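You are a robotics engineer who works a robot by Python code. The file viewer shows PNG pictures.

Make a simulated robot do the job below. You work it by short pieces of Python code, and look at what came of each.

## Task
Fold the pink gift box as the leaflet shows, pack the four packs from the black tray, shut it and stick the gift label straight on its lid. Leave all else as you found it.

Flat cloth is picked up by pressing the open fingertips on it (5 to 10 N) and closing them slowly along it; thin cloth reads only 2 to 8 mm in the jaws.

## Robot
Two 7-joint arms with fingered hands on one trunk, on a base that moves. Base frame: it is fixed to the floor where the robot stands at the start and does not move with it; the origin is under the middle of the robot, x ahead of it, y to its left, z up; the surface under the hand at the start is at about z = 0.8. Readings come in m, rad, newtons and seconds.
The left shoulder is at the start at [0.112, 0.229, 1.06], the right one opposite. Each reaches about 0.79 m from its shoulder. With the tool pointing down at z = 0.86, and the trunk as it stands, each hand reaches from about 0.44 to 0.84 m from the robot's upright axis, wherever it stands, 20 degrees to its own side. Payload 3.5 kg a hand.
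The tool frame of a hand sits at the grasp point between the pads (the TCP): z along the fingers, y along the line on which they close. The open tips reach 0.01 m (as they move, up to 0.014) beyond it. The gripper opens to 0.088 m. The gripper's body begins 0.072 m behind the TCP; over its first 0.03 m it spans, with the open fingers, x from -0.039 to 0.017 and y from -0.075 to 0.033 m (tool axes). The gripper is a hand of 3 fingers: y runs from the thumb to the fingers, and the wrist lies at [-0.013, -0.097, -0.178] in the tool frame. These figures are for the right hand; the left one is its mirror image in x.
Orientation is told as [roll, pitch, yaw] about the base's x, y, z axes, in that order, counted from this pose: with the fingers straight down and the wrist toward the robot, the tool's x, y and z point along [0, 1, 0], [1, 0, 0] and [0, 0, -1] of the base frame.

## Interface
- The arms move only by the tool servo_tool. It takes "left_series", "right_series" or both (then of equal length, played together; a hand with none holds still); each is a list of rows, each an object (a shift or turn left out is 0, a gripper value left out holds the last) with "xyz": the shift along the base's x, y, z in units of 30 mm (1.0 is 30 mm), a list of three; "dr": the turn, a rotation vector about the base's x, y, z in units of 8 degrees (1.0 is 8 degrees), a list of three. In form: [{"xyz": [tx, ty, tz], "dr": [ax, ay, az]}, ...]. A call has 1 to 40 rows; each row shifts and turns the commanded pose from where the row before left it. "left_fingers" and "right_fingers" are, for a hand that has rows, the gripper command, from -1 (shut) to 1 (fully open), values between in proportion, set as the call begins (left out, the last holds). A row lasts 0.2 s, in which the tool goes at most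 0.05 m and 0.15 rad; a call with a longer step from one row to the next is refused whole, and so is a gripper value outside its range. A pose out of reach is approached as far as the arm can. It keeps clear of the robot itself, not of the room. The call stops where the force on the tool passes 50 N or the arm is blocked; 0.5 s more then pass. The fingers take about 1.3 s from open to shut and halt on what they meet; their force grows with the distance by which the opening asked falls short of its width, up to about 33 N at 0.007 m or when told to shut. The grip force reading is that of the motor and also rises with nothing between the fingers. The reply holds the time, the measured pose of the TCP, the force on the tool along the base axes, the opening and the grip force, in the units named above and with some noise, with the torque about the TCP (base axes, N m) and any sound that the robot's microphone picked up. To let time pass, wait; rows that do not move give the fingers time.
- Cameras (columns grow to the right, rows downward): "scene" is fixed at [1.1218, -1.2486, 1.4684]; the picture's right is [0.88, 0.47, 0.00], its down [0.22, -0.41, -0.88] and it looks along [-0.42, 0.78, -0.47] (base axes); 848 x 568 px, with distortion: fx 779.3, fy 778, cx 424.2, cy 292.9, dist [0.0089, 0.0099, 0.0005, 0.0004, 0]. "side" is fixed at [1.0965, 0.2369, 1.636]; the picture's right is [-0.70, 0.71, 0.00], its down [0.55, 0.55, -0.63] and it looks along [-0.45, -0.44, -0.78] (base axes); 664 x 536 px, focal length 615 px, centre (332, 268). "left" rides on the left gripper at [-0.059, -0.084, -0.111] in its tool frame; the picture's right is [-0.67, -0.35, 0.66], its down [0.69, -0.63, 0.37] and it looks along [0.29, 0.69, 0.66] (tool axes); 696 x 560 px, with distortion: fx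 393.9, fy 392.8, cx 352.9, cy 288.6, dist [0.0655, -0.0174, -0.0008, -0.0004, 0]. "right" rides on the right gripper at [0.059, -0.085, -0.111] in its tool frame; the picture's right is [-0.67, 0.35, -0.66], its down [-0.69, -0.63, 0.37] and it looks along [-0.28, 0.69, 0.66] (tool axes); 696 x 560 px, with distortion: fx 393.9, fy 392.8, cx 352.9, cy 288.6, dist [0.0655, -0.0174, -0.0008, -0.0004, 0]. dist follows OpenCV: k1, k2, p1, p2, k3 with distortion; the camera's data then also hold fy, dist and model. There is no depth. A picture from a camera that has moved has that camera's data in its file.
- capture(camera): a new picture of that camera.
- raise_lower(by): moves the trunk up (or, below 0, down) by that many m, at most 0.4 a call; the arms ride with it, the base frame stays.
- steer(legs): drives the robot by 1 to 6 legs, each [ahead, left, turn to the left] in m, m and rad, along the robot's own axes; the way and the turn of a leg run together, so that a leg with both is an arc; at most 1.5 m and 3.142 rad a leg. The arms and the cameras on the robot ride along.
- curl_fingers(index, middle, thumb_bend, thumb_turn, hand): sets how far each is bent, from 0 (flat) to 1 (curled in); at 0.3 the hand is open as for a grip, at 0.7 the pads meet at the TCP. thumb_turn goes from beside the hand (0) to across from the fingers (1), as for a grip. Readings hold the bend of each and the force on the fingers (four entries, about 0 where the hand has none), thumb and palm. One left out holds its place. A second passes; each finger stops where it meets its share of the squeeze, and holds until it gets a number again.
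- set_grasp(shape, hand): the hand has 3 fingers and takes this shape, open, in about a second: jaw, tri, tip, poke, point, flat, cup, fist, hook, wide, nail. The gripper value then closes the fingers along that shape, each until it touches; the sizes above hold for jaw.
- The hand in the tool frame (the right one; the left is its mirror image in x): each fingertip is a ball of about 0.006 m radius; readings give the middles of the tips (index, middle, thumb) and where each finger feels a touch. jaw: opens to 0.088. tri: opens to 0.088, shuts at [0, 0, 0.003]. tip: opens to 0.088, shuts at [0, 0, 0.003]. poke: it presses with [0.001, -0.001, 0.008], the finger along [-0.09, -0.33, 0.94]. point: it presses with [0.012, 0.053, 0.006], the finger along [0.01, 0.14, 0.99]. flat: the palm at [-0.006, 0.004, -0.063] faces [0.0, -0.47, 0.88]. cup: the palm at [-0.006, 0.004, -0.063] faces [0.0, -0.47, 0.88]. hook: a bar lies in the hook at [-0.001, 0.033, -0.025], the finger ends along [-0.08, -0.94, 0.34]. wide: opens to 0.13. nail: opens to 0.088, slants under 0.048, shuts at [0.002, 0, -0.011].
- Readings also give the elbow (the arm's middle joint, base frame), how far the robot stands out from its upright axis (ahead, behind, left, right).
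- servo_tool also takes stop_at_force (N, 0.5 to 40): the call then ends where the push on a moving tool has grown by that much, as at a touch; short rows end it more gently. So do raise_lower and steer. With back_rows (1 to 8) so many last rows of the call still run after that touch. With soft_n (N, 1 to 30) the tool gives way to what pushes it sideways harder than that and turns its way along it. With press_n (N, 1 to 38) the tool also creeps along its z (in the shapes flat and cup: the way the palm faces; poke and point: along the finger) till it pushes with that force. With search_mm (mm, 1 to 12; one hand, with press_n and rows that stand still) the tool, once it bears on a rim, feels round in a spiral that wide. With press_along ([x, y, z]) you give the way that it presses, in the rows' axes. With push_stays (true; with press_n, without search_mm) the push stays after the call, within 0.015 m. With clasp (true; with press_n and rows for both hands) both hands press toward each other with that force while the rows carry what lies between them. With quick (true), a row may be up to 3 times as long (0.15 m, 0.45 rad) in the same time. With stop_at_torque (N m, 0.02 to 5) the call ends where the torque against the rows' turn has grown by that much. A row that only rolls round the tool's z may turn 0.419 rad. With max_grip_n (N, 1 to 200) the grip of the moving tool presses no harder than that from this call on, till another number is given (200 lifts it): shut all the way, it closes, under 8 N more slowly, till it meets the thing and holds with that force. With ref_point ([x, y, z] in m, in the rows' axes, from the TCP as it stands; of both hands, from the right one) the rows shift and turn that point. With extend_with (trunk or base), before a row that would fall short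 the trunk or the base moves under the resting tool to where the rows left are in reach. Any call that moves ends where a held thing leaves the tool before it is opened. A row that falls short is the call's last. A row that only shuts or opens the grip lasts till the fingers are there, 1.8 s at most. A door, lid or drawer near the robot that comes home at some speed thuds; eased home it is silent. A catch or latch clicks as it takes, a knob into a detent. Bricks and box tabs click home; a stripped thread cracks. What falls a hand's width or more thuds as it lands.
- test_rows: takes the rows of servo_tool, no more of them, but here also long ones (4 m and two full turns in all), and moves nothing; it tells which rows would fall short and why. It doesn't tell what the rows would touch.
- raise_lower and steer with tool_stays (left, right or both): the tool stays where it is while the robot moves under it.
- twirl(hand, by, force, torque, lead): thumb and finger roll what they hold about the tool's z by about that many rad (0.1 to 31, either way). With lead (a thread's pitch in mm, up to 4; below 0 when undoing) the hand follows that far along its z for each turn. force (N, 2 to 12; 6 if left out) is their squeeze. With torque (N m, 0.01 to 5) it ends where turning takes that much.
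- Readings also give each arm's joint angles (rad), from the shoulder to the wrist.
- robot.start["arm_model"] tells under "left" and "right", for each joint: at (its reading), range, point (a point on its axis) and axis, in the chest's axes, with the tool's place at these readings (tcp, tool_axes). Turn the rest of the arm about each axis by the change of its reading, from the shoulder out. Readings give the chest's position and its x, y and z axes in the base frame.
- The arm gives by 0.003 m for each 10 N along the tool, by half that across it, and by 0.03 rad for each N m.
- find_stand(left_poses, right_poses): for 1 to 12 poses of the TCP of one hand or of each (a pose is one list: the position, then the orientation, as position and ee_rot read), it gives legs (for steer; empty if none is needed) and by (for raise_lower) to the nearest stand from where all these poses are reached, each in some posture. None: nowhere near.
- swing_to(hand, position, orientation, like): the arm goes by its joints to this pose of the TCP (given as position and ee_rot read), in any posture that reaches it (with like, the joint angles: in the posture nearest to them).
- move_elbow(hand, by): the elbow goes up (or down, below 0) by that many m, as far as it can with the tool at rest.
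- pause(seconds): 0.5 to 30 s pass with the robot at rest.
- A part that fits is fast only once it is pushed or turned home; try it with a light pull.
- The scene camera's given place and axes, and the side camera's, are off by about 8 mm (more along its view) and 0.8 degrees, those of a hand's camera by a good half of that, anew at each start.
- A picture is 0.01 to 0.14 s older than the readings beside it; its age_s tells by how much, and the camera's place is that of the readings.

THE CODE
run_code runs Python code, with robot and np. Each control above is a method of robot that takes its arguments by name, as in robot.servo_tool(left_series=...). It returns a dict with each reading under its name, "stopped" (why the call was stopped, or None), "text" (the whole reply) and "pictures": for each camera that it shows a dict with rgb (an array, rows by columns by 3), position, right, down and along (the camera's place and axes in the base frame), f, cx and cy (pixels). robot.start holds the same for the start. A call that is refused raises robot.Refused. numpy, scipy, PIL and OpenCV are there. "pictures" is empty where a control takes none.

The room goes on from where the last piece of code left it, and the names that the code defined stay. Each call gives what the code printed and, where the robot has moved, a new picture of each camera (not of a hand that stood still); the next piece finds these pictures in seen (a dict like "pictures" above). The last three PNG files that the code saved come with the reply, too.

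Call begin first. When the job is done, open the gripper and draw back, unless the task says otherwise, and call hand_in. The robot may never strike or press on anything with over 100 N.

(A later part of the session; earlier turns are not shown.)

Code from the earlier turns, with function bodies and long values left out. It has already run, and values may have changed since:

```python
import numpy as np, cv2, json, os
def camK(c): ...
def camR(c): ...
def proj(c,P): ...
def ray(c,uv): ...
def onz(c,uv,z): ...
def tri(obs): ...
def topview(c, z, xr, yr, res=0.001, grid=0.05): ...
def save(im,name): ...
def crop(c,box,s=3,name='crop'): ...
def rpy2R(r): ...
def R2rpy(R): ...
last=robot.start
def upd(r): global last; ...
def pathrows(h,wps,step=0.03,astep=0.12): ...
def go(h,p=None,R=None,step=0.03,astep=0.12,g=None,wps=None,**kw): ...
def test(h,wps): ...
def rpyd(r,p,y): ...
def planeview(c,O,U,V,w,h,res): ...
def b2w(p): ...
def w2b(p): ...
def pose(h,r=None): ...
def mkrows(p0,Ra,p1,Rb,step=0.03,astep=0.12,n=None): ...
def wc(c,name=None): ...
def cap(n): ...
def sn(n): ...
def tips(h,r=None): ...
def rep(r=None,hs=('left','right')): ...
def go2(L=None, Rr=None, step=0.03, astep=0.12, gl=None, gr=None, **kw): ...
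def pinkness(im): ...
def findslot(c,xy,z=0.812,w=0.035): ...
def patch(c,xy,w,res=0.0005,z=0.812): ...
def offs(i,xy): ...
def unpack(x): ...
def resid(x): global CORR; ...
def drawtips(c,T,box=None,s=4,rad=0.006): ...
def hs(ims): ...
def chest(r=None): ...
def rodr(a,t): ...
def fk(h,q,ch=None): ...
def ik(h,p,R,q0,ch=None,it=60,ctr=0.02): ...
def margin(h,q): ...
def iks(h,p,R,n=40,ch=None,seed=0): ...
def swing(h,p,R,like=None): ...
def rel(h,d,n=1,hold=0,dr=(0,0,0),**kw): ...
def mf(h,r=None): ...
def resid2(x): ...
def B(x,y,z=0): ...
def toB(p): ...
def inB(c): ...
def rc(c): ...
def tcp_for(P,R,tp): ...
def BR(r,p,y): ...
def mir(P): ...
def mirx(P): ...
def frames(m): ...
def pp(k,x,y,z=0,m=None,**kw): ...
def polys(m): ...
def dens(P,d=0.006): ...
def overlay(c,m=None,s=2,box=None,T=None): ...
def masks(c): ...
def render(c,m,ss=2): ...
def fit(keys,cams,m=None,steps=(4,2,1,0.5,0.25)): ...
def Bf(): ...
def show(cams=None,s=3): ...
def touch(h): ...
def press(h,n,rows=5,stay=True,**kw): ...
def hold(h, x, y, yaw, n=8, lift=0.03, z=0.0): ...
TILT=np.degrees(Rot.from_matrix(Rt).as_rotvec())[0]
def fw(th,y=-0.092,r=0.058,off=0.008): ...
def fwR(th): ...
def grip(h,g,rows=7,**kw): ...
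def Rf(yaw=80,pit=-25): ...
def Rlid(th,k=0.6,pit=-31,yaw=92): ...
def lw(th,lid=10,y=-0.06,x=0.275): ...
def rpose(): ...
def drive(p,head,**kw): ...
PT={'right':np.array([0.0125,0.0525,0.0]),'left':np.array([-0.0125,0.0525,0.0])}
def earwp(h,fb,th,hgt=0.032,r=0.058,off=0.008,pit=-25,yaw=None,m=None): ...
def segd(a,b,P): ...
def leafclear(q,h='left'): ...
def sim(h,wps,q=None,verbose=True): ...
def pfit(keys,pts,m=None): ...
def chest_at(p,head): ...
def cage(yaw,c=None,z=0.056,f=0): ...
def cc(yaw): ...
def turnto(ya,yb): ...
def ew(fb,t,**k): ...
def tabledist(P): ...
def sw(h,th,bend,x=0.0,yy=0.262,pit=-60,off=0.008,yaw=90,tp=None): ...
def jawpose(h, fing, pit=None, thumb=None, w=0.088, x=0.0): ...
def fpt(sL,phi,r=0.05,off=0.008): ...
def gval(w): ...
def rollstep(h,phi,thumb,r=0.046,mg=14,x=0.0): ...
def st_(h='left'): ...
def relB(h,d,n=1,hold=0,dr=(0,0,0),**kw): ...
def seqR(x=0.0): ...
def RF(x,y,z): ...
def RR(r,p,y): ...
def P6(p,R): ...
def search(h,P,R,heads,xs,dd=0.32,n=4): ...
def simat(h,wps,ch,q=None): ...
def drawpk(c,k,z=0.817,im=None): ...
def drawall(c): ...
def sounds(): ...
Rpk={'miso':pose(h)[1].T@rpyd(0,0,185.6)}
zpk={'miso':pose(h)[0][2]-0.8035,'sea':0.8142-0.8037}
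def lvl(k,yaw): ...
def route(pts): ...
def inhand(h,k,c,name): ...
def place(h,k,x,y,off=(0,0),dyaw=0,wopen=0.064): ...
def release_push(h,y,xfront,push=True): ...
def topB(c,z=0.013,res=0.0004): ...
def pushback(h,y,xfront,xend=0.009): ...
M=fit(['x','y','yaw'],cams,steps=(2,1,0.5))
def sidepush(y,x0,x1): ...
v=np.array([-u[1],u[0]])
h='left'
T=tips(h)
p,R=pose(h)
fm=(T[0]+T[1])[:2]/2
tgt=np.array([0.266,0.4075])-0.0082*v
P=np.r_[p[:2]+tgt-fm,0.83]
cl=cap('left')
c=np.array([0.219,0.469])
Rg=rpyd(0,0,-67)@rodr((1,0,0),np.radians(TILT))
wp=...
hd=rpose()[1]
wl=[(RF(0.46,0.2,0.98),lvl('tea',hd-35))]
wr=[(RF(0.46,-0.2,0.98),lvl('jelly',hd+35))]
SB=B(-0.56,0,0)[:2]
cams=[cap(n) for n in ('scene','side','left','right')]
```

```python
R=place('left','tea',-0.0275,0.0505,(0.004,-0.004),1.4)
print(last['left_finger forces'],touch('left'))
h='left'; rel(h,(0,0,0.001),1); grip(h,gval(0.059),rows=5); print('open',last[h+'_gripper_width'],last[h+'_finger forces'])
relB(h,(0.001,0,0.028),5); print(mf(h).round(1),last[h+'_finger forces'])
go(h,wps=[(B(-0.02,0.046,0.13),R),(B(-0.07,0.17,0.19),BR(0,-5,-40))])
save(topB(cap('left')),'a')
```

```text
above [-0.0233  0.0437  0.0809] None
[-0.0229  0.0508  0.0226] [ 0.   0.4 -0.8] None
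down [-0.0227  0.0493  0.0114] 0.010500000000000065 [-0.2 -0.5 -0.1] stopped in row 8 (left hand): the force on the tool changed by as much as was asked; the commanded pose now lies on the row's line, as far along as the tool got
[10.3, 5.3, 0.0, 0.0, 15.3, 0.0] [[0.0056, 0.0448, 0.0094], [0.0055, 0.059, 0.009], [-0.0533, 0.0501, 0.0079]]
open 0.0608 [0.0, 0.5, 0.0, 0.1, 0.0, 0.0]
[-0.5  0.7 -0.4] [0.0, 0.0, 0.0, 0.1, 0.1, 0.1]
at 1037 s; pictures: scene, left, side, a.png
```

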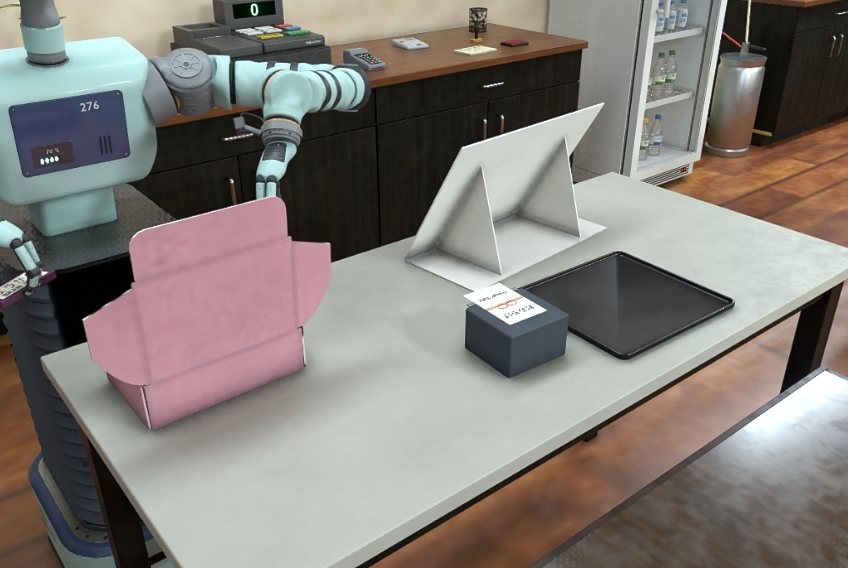

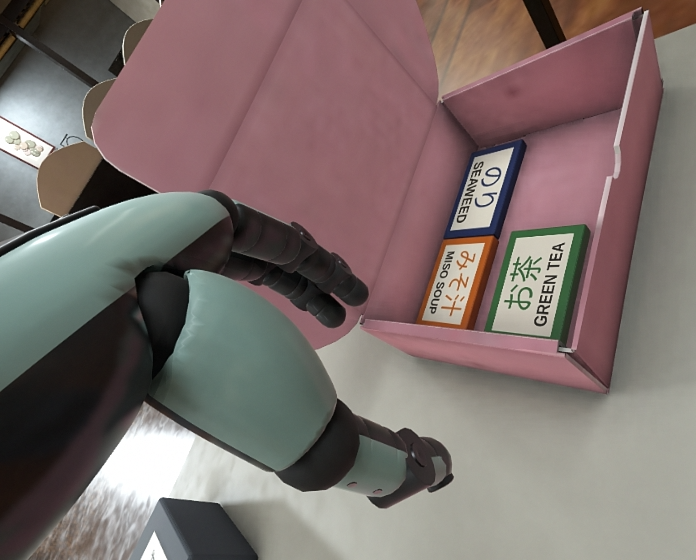

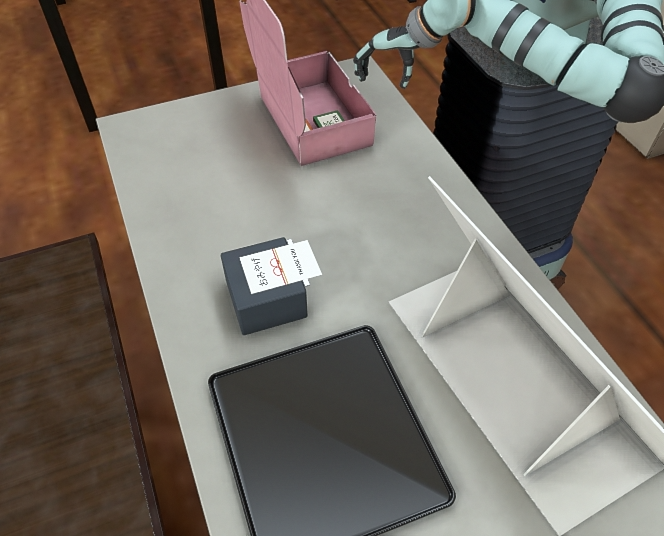

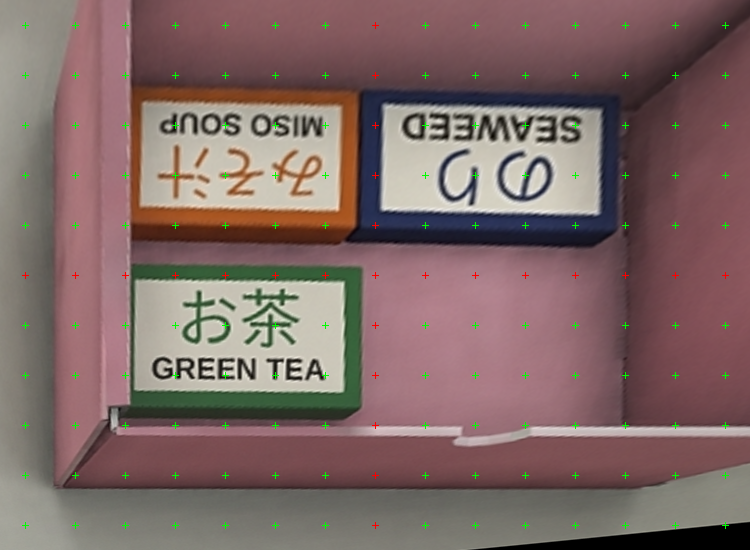

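```python
h='right'
R=place('right','jelly',-0.023,-0.048,(0.001,-0.0005),-1)
rel(h,(0,0,0.001),1); grip(h,gval(0.045),rows=5); print('open',last[h+'_gripper_width'],last[h+'_finger forces'])
relB(h,(0.001,0,0.028),5); print(mf(h).round(1),last[h+'_finger forces'])
go(h,wps=[(B(-0.02,-0.046,0.13),R),(B(-0.07,-0.17,0.19),BR(0,-5,40))])
cams=[cap(n) for n in ('scene','side','left','right')]
M=fit(['x','y','yaw','back','lid','dL','dR','tuck'],cams,steps=(1,0.5))
save(hs([topB(cams[2]),topB(cams[3])]),'a')
import os; print([f for f in os.listdir('.') if f.endswith('.png')]); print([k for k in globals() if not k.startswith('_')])
```

```text
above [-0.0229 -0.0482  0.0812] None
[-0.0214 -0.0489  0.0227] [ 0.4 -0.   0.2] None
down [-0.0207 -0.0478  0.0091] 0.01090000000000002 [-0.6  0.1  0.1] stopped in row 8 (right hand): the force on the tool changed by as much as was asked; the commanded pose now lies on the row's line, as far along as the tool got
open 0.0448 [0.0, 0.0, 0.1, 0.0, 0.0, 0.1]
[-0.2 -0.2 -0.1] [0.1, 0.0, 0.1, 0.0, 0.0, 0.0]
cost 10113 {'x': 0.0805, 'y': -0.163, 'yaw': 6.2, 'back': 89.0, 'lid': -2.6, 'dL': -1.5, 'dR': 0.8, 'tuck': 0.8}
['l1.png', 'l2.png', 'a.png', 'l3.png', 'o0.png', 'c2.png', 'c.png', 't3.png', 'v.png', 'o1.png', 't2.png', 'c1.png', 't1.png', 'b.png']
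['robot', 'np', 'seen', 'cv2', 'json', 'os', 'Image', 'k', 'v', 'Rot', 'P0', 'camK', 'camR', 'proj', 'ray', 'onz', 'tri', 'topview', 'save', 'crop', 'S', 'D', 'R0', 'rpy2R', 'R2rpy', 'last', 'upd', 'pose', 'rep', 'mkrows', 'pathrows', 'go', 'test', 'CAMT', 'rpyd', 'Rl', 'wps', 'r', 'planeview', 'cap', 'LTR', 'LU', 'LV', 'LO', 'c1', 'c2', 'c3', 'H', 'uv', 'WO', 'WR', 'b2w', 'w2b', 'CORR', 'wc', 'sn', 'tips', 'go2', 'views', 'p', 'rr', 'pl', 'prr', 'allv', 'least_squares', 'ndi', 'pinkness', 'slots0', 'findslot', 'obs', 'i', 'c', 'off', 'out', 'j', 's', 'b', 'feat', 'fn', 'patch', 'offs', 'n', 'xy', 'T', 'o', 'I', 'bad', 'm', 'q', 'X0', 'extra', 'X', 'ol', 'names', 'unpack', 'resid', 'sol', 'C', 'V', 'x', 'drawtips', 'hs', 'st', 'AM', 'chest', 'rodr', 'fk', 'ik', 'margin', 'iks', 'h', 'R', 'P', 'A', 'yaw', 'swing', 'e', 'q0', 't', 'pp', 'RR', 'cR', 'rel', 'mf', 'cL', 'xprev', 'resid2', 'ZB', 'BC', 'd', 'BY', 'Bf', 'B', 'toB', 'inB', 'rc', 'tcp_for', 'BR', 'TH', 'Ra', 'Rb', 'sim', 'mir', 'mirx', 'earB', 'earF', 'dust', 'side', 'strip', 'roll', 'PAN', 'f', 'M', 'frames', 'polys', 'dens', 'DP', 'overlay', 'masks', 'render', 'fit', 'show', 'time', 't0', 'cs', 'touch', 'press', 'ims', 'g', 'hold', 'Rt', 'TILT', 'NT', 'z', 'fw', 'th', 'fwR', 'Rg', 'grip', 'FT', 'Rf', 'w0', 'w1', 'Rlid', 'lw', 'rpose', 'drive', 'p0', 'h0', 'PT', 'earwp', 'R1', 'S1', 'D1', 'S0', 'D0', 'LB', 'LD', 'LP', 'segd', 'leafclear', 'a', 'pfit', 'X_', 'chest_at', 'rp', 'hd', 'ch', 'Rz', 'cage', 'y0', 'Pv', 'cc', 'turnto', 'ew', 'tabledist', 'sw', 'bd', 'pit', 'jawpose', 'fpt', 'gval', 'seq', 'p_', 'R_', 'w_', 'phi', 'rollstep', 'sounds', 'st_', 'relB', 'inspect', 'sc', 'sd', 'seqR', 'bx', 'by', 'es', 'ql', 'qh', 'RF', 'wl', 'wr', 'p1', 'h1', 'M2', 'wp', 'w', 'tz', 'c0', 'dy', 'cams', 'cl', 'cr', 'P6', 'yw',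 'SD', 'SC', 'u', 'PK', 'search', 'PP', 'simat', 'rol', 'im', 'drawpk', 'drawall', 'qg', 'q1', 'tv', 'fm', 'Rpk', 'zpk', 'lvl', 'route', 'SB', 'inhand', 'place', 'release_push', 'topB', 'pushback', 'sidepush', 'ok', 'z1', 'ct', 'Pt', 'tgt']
at 1049 s; pictures: scene, right, side, a.png
```

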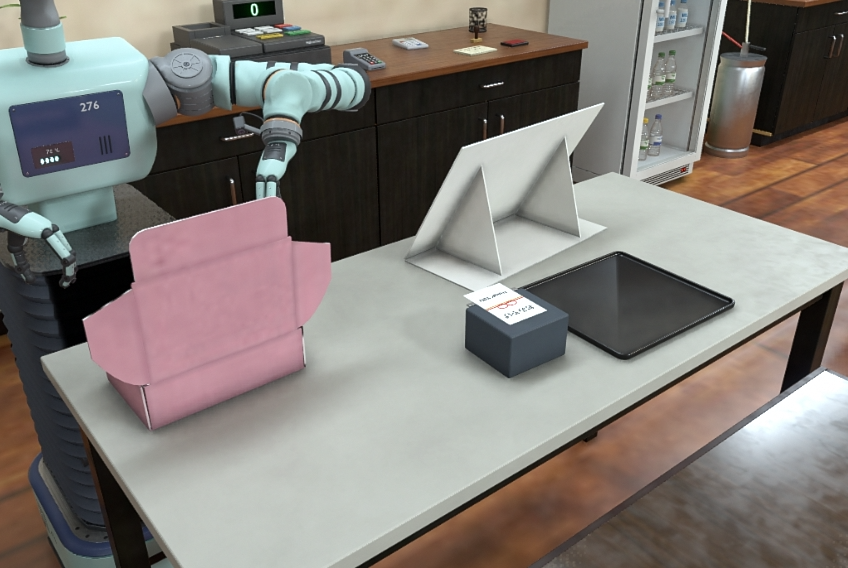

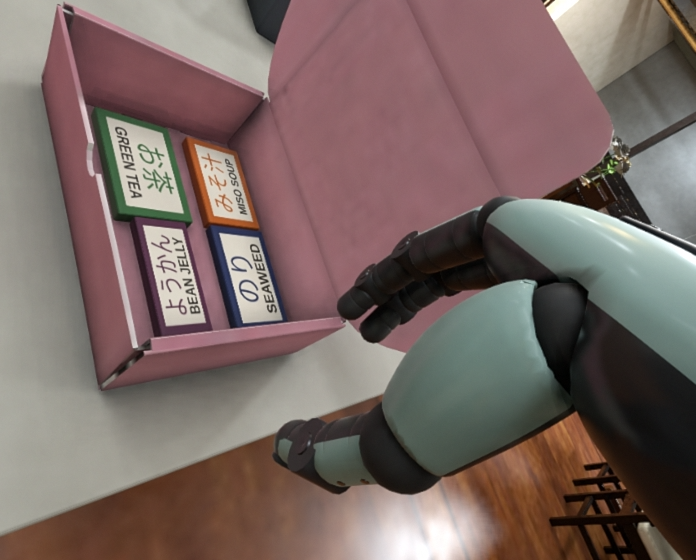

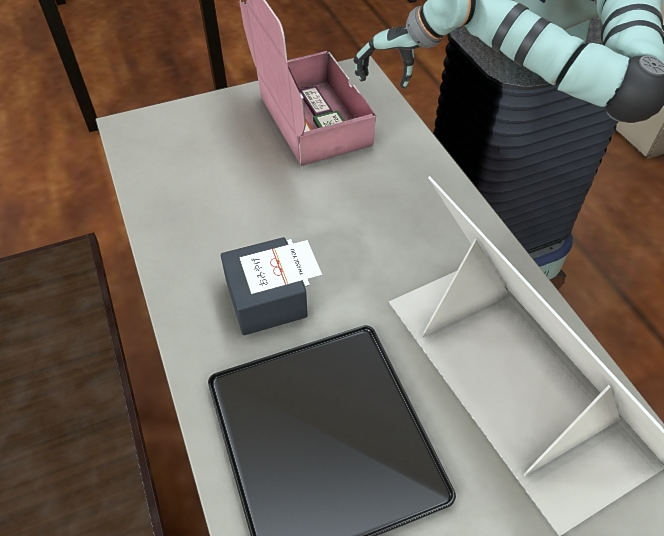

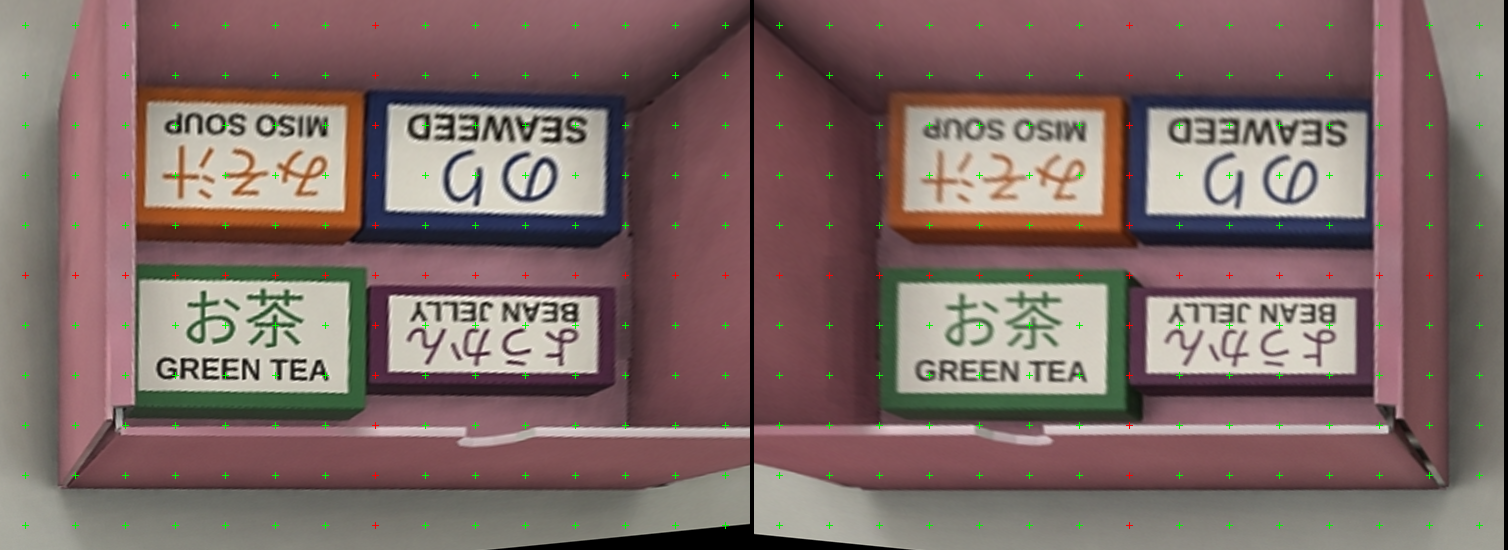

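```python
M.update(dL=0,dR=0,tuck=0,lid=-1.5)
def dw(h,th,lam,s=0.058,d=0.042,off=0.0085,yaw=65,pit=-22):
    sg=1 if h=='left' else -1; k='dL' if sg>0 else 'dR'
    P=pp(k,0.155+s,sg*(0.112+d),-off,**{k:th,'lid':lam}); R=BR(0,pit,-sg*yaw)
    return (tcp_for(P,R,PT[h]),R)
DS=[(-25,-1.5),(0,0),(12,9),(26,18),(45,16),(65,10),(85,3),(100,-2),(112,-5),(120,-7)]
for yw,pit in [(65,-22),(80,-25)]:
    w0=dw('left',-25,-1.5,yaw=yw,pit=pit)
    wp=[(w0[0]+Bf()[1]@[-0.06,0.07,0.06],w0[1]),(w0[0]+Bf()[1]@[0.0,0.05,0.03],w0[1])]+[dw('left',*a,yaw=yw,pit=pit) for a in DS[::2]]
    print(yw); simat('left',wp,chest())
for a in DS: w=dw('left',*a); print(a,toB(w[0]+w[1]@PT['left']).round(3))
```

```text
65
[ 0.96  1.07 -0.43  1.32  2.37 -1.36 -0.57] e0.000 d0.500 elb [-0.26  0.26  1.04] wr [0.02 0.25 1.1 ] leaf 0.023 zmin 1.04
[ 1.13  0.86 -0.49  0.93  2.33 -1.42 -0.71] e0.000 d0.550 elb [-0.2   0.21  1.04] wr [0.08 0.23 1.07] leaf 0.019 zmin 1.04
[ 1.1   0.78 -0.53  1.01  2.22 -1.28 -0.71] e0.000 d0.542 elb [-0.2   0.2   1.02] wr [0.09 0.18 1.04] leaf 0.032 zmin 1.02
[ 0.98  0.89 -0.51  1.25  2.21 -1.22 -0.63] e0.000 d0.510 elb [-0.23  0.23  1.01] wr [0.05 0.19 1.04] leaf 0.064 zmin 1.01
[ 0.89  0.94 -0.51  1.42  2.16 -1.14 -0.58] e0.000 d0.482 elb [-0.25  0.24  1.  ] wr [0.02 0.18 1.04] leaf 0.065 zmin 1.00
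[ 0.9   0.93 -0.54  1.48  2.1  -1.09 -0.51] e0.000 d0.472 elb [-0.25  0.24  1.01] wr [0.02 0.15 1.04] leaf 0.077 zmin 1.00
[ 0.95  0.9  -0.57  1.47  2.06 -1.08 -0.47] e0.000 d0.475 elb [-0.24  0.23  1.01] wr [0.03 0.13 1.05] leaf 0.097 zmin 1.01
80
[ 1.14  0.92 -0.48  0.91  2.64 -1.76 -0.76] e0.000 d0.552 elb [-0.21  0.23  1.05] wr [0.07 0.27 1.09] leaf -0.004 zmin 1.05
[ 1.45  0.65 -0.58  0.19  2.63 -1.89 -1.03] e0.012 d0.590 elb [-0.14  0.14  1.1 ] wr [0.12 0.25 1.06] leaf -0.002 zmin 1.06
[ 1.44  0.57 -0.74  0.19  2.72 -1.76 -1.11] e0.005 d0.590 elb [-0.14  0.11  1.08] wr [0.13 0.2  1.03] leaf 0.035 zmin 1.08
[ 1.21  0.81 -0.74  0.8   2.67 -1.53 -0.98] e0.000 d0.563 elb [-0.18  0.19  1.05] wr [0.1  0.21 1.03] leaf 0.051 zmin 1.05
[ 1.1   0.9  -0.73  1.06  2.63 -1.39 -0.94] e0.000 d0.536 elb [-0.21  0.22  1.03] wr [0.07 0.2  1.02] leaf 0.051 zmin 1.03
[ 1.1   0.9  -0.75  1.14  2.58 -1.32 -0.9 ] e0.000 d0.525 elb [-0.21  0.22  1.03] wr [0.07 0.17 1.03] leaf 0.055 zmin 1.03
[ 1.14  0.86 -0.77  1.12  2.55 -1.3  -0.88] e0.000 d0.528 elb [-0.2   0.21  1.04] wr [0.08 0.15 1.04] leaf 0.074 zmin 1.03
(-25, -1.5) [0.109 0.147 0.13 ]
(0, 0) [0.091 0.154 0.131]
(12, 9) [0.073 0.155 0.13 ]
(26, 18) [0.054 0.153 0.125]
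(45, 16) [0.044 0.147 0.123]
(65, 10) [0.039 0.137 0.125]
(85, 3) [0.039 0.123 0.13 ]
(100, -2) [0.043 0.112 0.133]
(112, -5) [0.047 0.103 0.135]
(120, -7) [0.051 0.097 0.136]
at 1049 s; pictures: none, as the robot has not moved
```

```python
def dpath(h,yw=60,pit=-17):
    w0=dw(h,-25,-1.5,yaw=yw,pit=pit); sg=1 if h=='left' else -1
    return [(w0[0]+Bf()[1]@[-0.09,0.0,0.125],w0[1]),(w0[0]+Bf()[1]@[0.005,0.0,0.125],w0[1]),(w0[0]+Bf()[1]@[0.005,0.0,0.04],w0[1]),w0]
simat('left',dpath('left')+[dw('left',*a,yaw=60,pit=-17) for a in DS[1::2]],chest())
print(last['left_fingertips'])
# hand points in 'point' shape relative to flap plane at the start pose
p,R=dpath('left')[-1]
for n,t in [('index',PT['left']),('thumb',[0,0.02,-0.02]),('middle',[0.008,-0.022,-0.05]),('body',[-0.017,0.033,-0.072]),('body2',[-0.017,-0.075,-0.09]),('cam',[-0.059,-0.084,-0.111]),('wrist',[0.013,-0.097,-0.178])]: print(n,toB(p+R@np.array(t)).round(3))
```

```text
[ 1.09  1.16 -0.51  1.67  2.15 -1.26 -0.08] e0.000 d0.438 elb [-0.26  0.27  1.09] wr [-0.01  0.16  1.19] leaf 0.139 zmin 1.09
[ 1.32  0.91 -0.58  1.12  2.18 -1.41 -0.29] e0.000 d0.528 elb [-0.19  0.21  1.09] wr [0.08 0.17 1.19] leaf 0.110 zmin 1.08
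[ 1.17  0.85 -0.57  1.13  2.1  -1.28 -0.44] e0.000 d0.526 elb [-0.2   0.21  1.05] wr [0.08 0.17 1.1 ] leaf 0.085 zmin 1.05
[ 1.09  0.83 -0.56  1.14  2.07 -1.23 -0.5 ] e0.000 d0.526 elb [-0.2   0.21  1.03] wr [0.08 0.17 1.06] leaf 0.082 zmin 1.03
[ 1.03  0.88 -0.55  1.25  2.07 -1.21 -0.47] e0.000 d0.509 elb [-0.22  0.22  1.02] wr [0.06 0.17 1.06] leaf 0.077 zmin 1.02
[ 0.93  0.97 -0.54  1.46  2.03 -1.14 -0.39] e0.000 d0.476 elb [-0.25  0.24  1.02] wr [0.02 0.17 1.06] leaf 0.078 zmin 1.02
[ 0.9   0.98 -0.55  1.56  1.97 -1.09 -0.32] e0.000 d0.458 elb [-0.26  0.25  1.01] wr [0.01 0.15 1.06] leaf 0.087 zmin 1.01
[ 0.95  0.95 -0.59  1.57  1.91 -1.08 -0.25] e0.000 d0.456 elb [-0.24  0.24  1.02] wr [0.02 0.13 1.06] leaf 0.104 zmin 1.01
[ 0.99  0.92 -0.61  1.54  1.89 -1.08 -0.22] e0.000 d0.461 elb [-0.23  0.23  1.02] wr [0.03 0.11 1.07] leaf 0.119 zmin 1.02
[[-0.0046, 0.0348, 0.0031], [0.009, 0.0359, 0.0039], [-0.0002, -0.036, 0.003]]
index [0.109 0.147 0.13 ]
thumb [0.102 0.185 0.139]
middle [0.084 0.232 0.156]
body [0.086 0.179 0.193]
body2 [0.031 0.273 0.179]
cam [-0.012  0.265  0.196]
wrist [0.034 0.329 0.256]
at 1049 s; pictures: none, as the robot has not moved
```

```python
def dw(h,th,lam,s=0.058,d=0.042,off=0.0085,yaw=62,pit=-17,rol=10):
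    sg=1 if h=='left' else -1; k='dL' if sg>0 else 'dR'
    P=pp(k,0.155+s,sg*(0.112+d),-off,**{k:th,'lid':lam}); R=BR(0,pit,-sg*yaw)@rodr((0,1,0),np.radians(-sg*rol))
    return (tcp_for(P,R,PT[h]),R)
def dpath(h):
    w0=dw(h,-22,-1.5)
    return [(w0[0]+Bf()[1]@[-0.09,0.0,0.125],w0[1]),(w0[0]+Bf()[1]@[0.005,0.0,0.125],w0[1]),(w0[0]+Bf()[1]@[0.005,0.0,0.04],w0[1]),w0]
def holdpk(h,n=16):
    sg=1 if h=='right' else -1; R=BR(0,0,sg*42)@rodr((1,0,0),np.radians(TILT)); x=-0.025
    go(h,wps=[(B(x-0.01,-sg*0.03,0.15),R),(B(x,0,0.10),R),(B(x,0,0.032),R)],g=gval(0.034))
    go(h,B(x,0,0.025),R); press(h,n,7); print(toB(tips(h)).round(4).tolist(),last[h+'_finger forces'],mf(h).round(1))
upd(robot.set_grasp(shape='point',hand='left'))
simat('left',dpath('left')+[dw('left',*a) for a in DS[1::2]],chest())
holdpk('right')
h='left'; go(h,wps=dpath(h)); print(last['stopped'],toB(tips(h))[0],last['left_finger forces'],mf(h).round(1),leafclear(np.array(last['left_joint angles'])))
```

```text
[ 1.14  1.1  -0.53  1.48  2.38 -1.43 -0.12] e0.000 d0.472 elb [-0.24  0.26  1.08] wr [0.02 0.18 1.18] leaf 0.113 zmin 1.08
[ 1.42  0.82 -0.6   0.82  2.4  -1.64 -0.34] e0.000 d0.562 elb [-0.16  0.18  1.11] wr [0.11 0.19 1.18] leaf 0.097 zmin 1.08
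[ 1.28  0.77 -0.59  0.82  2.34 -1.53 -0.5 ] e0.000 d0.561 elb [-0.17  0.18  1.06] wr [0.11 0.19 1.09] leaf 0.073 zmin 1.06
[ 1.21  0.74 -0.58  0.83  2.31 -1.47 -0.57] e0.000 d0.561 elb [-0.18  0.18  1.04] wr [0.11 0.19 1.05] leaf 0.071 zmin 1.04
[ 1.14  0.8  -0.58  0.97  2.31 -1.44 -0.52] e0.000 d0.547 elb [-0.19  0.2   1.03] wr [0.09 0.19 1.05] leaf 0.063 zmin 1.03
[ 1.01  0.9  -0.56  1.23  2.28 -1.35 -0.45] e0.000 d0.513 elb [-0.23  0.23  1.02] wr [0.06 0.19 1.05] leaf 0.063 zmin 1.02
[ 0.98  0.92 -0.57  1.35  2.23 -1.29 -0.39] e0.000 d0.495 elb [-0.24  0.23  1.02] wr [0.04 0.17 1.05] leaf 0.067 zmin 1.02
[ 1.02  0.89 -0.6   1.36  2.19 -1.26 -0.34] e0.000 d0.493 elb [-0.22  0.22  1.02] wr [0.05 0.14 1.06] leaf 0.083 zmin 1.02
[ 1.06  0.85 -0.62  1.33  2.17 -1.25 -0.33] e0.000 d0.498 elb [-0.21  0.21  1.02] wr [0.06 0.13 1.06] leaf 0.100 zmin 1.02
[[-0.0119, 0.0209, 0.0176], [-0.0038, 0.0103, 0.0173], [-0.0415, -0.0147, 0.0176]] [1.0, 0.2, 0.0, 0.0, 14.5, 0.0] [-0.6 -0.1 13.5]
None [0.1115 0.1458 0.1291] [0.1, 0.0, 0.0, 0.1, 0.3, 0.0] [ 0.3 -0.3 -0.5] 0.07149876292766408
at 1059 s; pictures: scene, right, left, side
```

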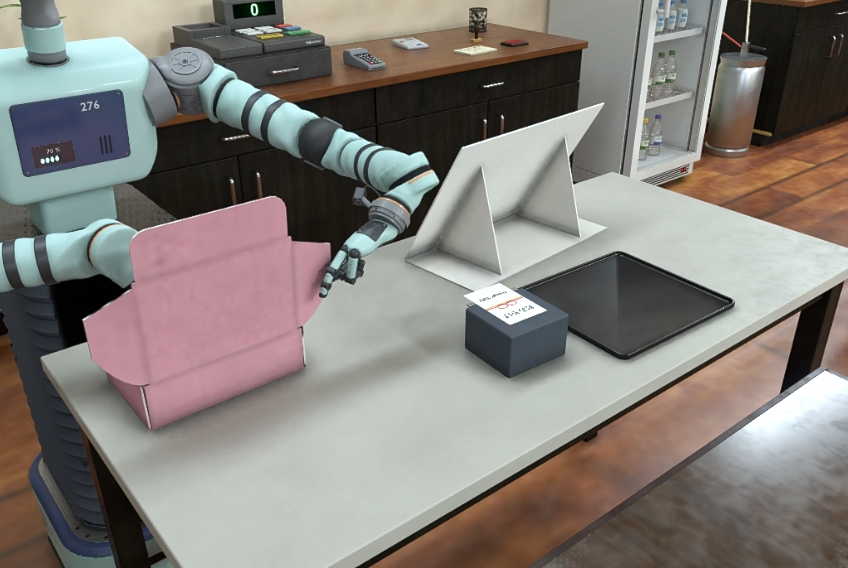

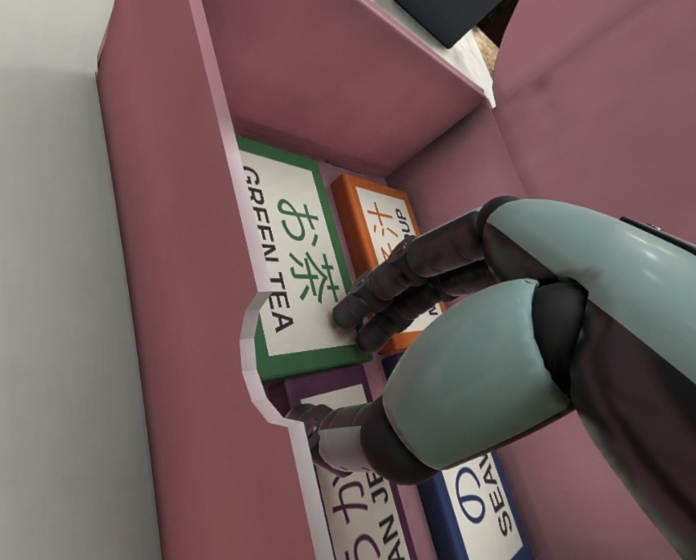

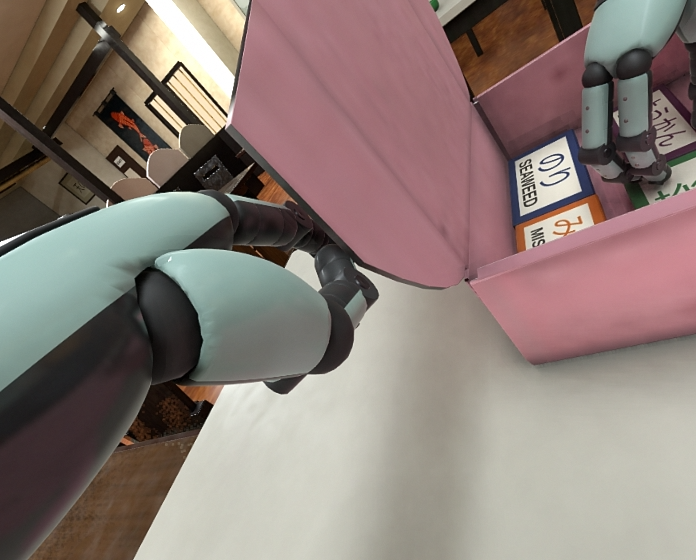

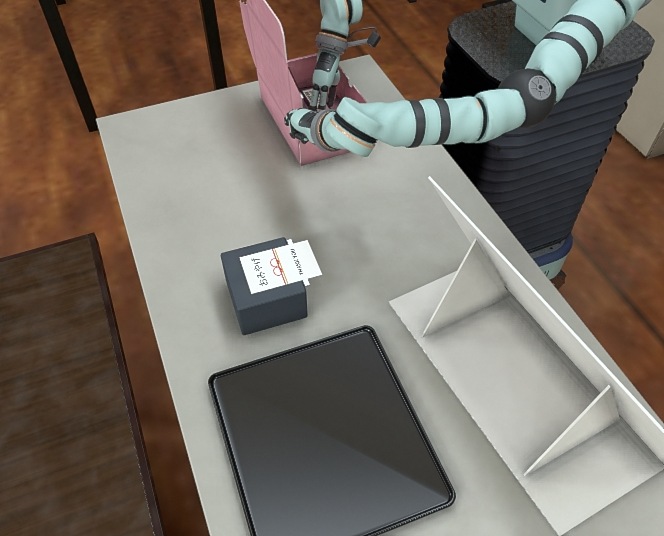

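```python
for a in [(0,0),(12,9),(26,18)]:
    go(h,*dw(h,*a),step=0.006); print(a,last['stopped'],toB(tips(h))[0],last['left_finger forces'],(mf(h)@Bf()[1]).round(1),mf('right').round(1))
cams=[cap(n) for n in ('scene','side','left')]
M=fit(['lid','dL','back'],cams,m={**M,'lid':18,'dL':26},steps=(4,2,1))
save(hs([overlay(cams[0],s=2.2),overlay(cams[2],s=1.2)]),'a')
```

```text
(0, 0) None [0.0909 0.1559 0.1325] [0.6, 0.0, 0.0, 0.0, 0.1, 0.0] [ 1.4 -0.6  0.4] [-0.6  0.7 16.5]
(12, 9) None [0.0729 0.1534 0.1322] [1.6, 0.1, 0.1, 0.0, 0.0, 0.0] [1.8 0.9 0.4] [ 0.  -0.2 16. ]
(26, 18) None [0.0568 0.1535 0.1232] [3.0, 0.0, 0.0, 0.0, 0.1, 0.0] [2.8 0.5 2.2] [-0.2 -0.1 16.6]
cost 3225 {'lid': 15.0, 'dL': 20.0, 'back': 89.0}
at 1063 s; pictures: scene, left, side, a.png
```

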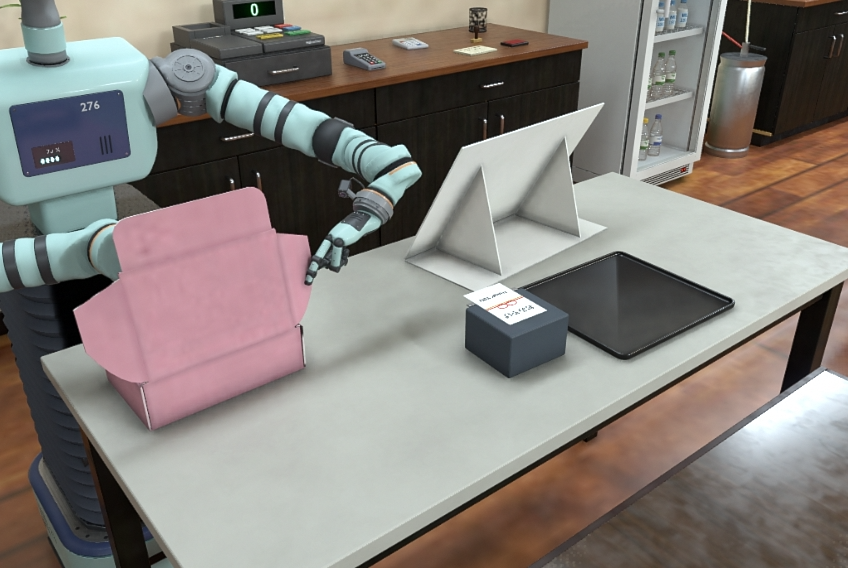

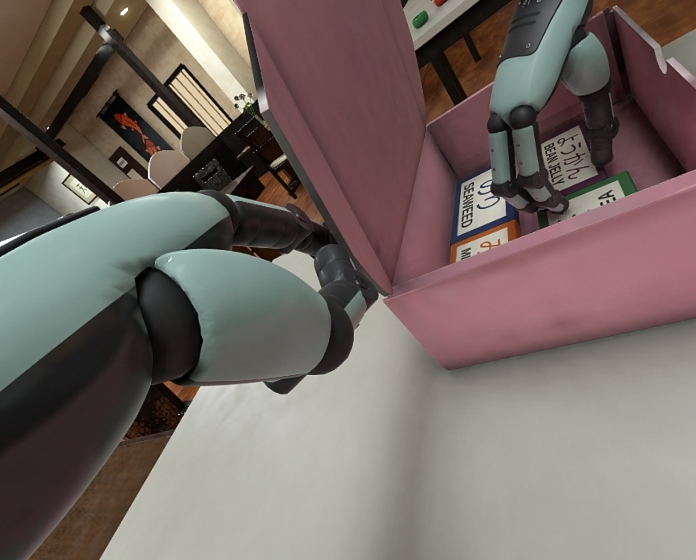

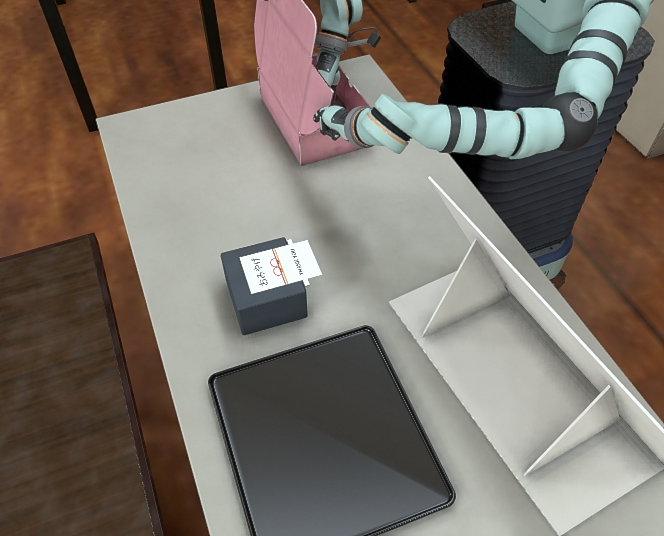

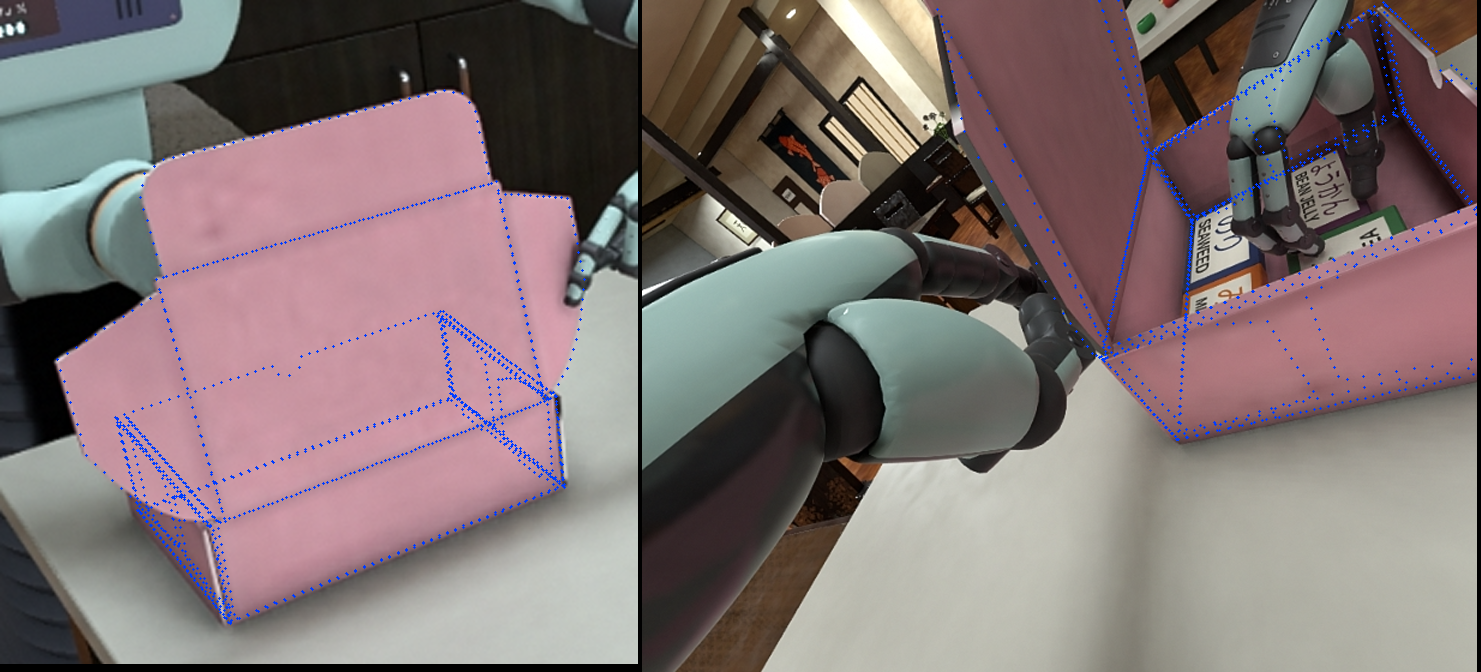

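```python
for a in [(38,19),(52,16),(66,11),(80,5),(92,1)]:
    go(h,*dw(h,*a),step=0.006); print(a,last['stopped'],toB(tips(h))[0],last['left_finger forces'],(mf(h)@Bf()[1]).round(1),mf('right').round(1))
    if np.linalg.norm(mf(h))>8: break
cams=[cap(n) for n in ('scene','side','left')]
M=fit(['lid','dL'],cams,m={**M,'lid':a[1],'dL':a[0]},steps=(4,2,1))
save(hs([overlay(cams[1],s=2.5),overlay(cams[2],s=1.2)]),'a')
```

```text
(38, 19) None [0.0458 0.1501 0.1232] [3.5, 0.0, 0.0, 0.0, 0.0, 0.1] [ 4.   0.  -0.4] [-0.9  0.8 16.6]
(52, 16) None [0.0406 0.1463 0.1222] [3.4, 0.0, 0.1, 0.0, 0.0, 0.1] [2.8 2.4 2.1] [ 0.4  0.2 17.6]
(66, 11) None [0.0364 0.1375 0.1193] [3.1, 0.0, 0.0, 0.1, 0.0, 0.0] [1.6 2.5 1.3] [-1.  -0.1 16.4]
(80, 5) None [0.0407 0.1291 0.1266] [2.9, 0.0, 0.1, 0.0, 0.0, 0.0] [ 1.1  3.8 -1.2] [-0.3 -2.1 15.2]
(92, 1) None [0.0405 0.1167 0.1326] [2.6, 0.1, 0.0, 0.0, 0.0, 0.0] [ 0.7  2.1 -1.1] [-0.5 -2.  16.5]
cost 4532 {'lid': 2.5, 'dL': 102.5}
at 1068 s; pictures: scene, left, side, a.png
```

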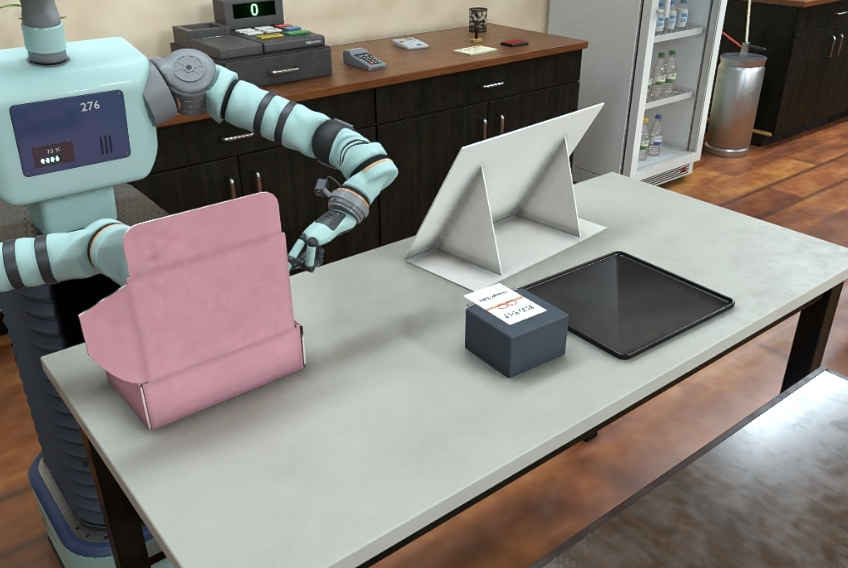

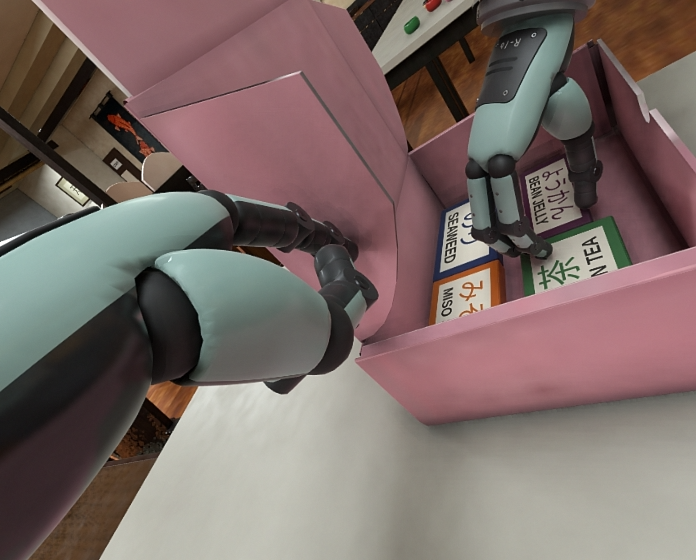

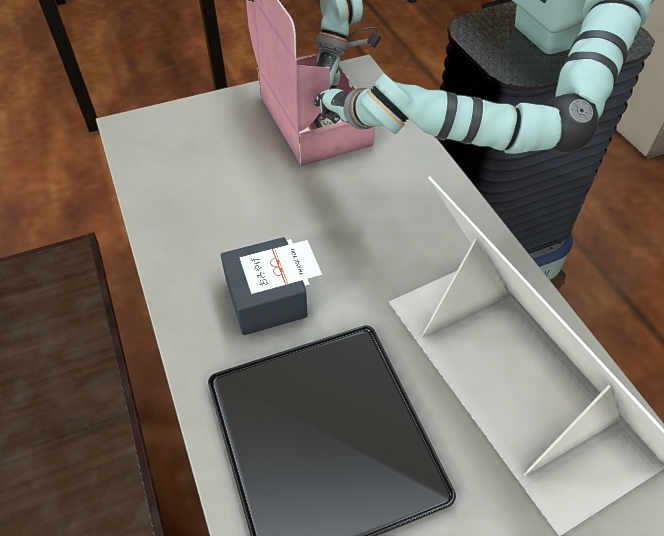

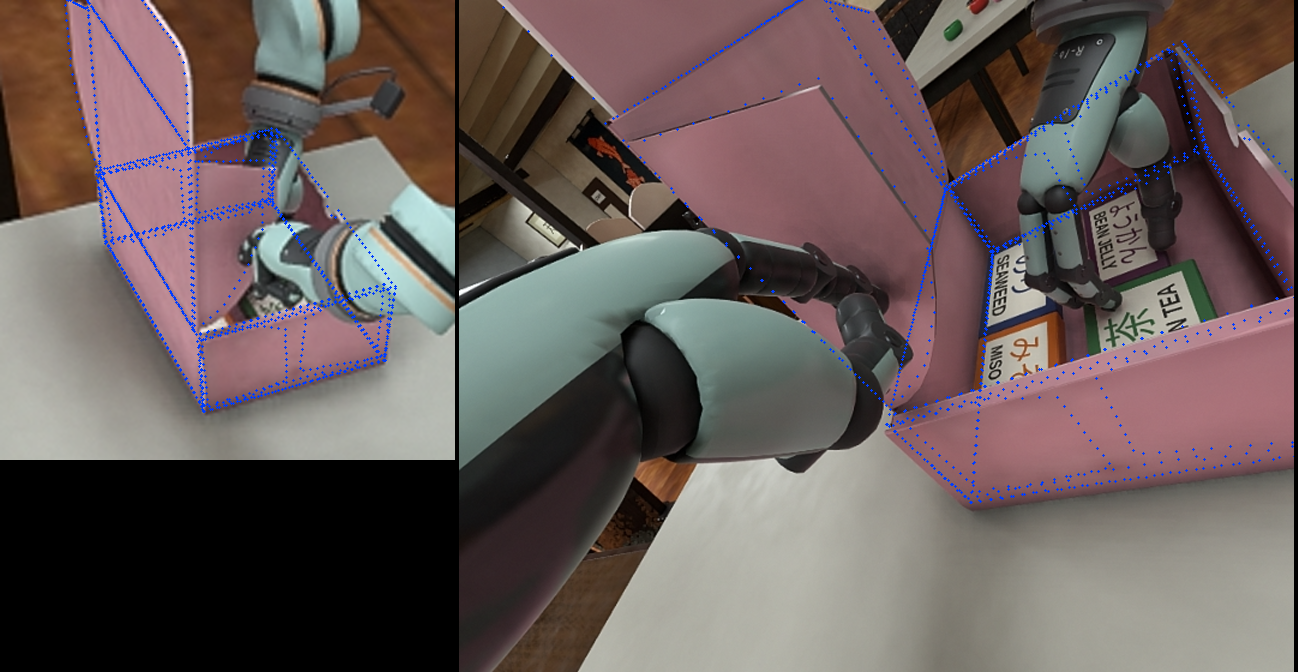

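```python
for a in [(100,0),(107,-2)]:
    go(h,*dw(h,*a),step=0.005); print(a,last['stopped'],toB(tips(h))[0],last['left_finger forces'],(mf(h)@Bf()[1]).round(1))
c1=cap('left')
go(h,wps=[dw(h,95,0),dw(h,80,0),dw(h,55,0)],step=0.008)
c2=cap('left'); c3=cap('side')
save(hs([c1['rgb'],overlay(c2,m={**M,'lid':0,'dL':88},s=1)]),'a')
```

```text
(100, 0) None [0.0405 0.1119 0.1326] [2.0, 0.0, 0.0, 0.0, 0.0, 0.0] [-0.7  2.5 -0.1]
(107, -2) None [0.0425 0.1076 0.1326] [2.6, 0.1, 0.0, 0.0, 0.0, 0.0] [-1.8  1.7  0.5]
at 1071 s; pictures: scene, left, side, a.png
```

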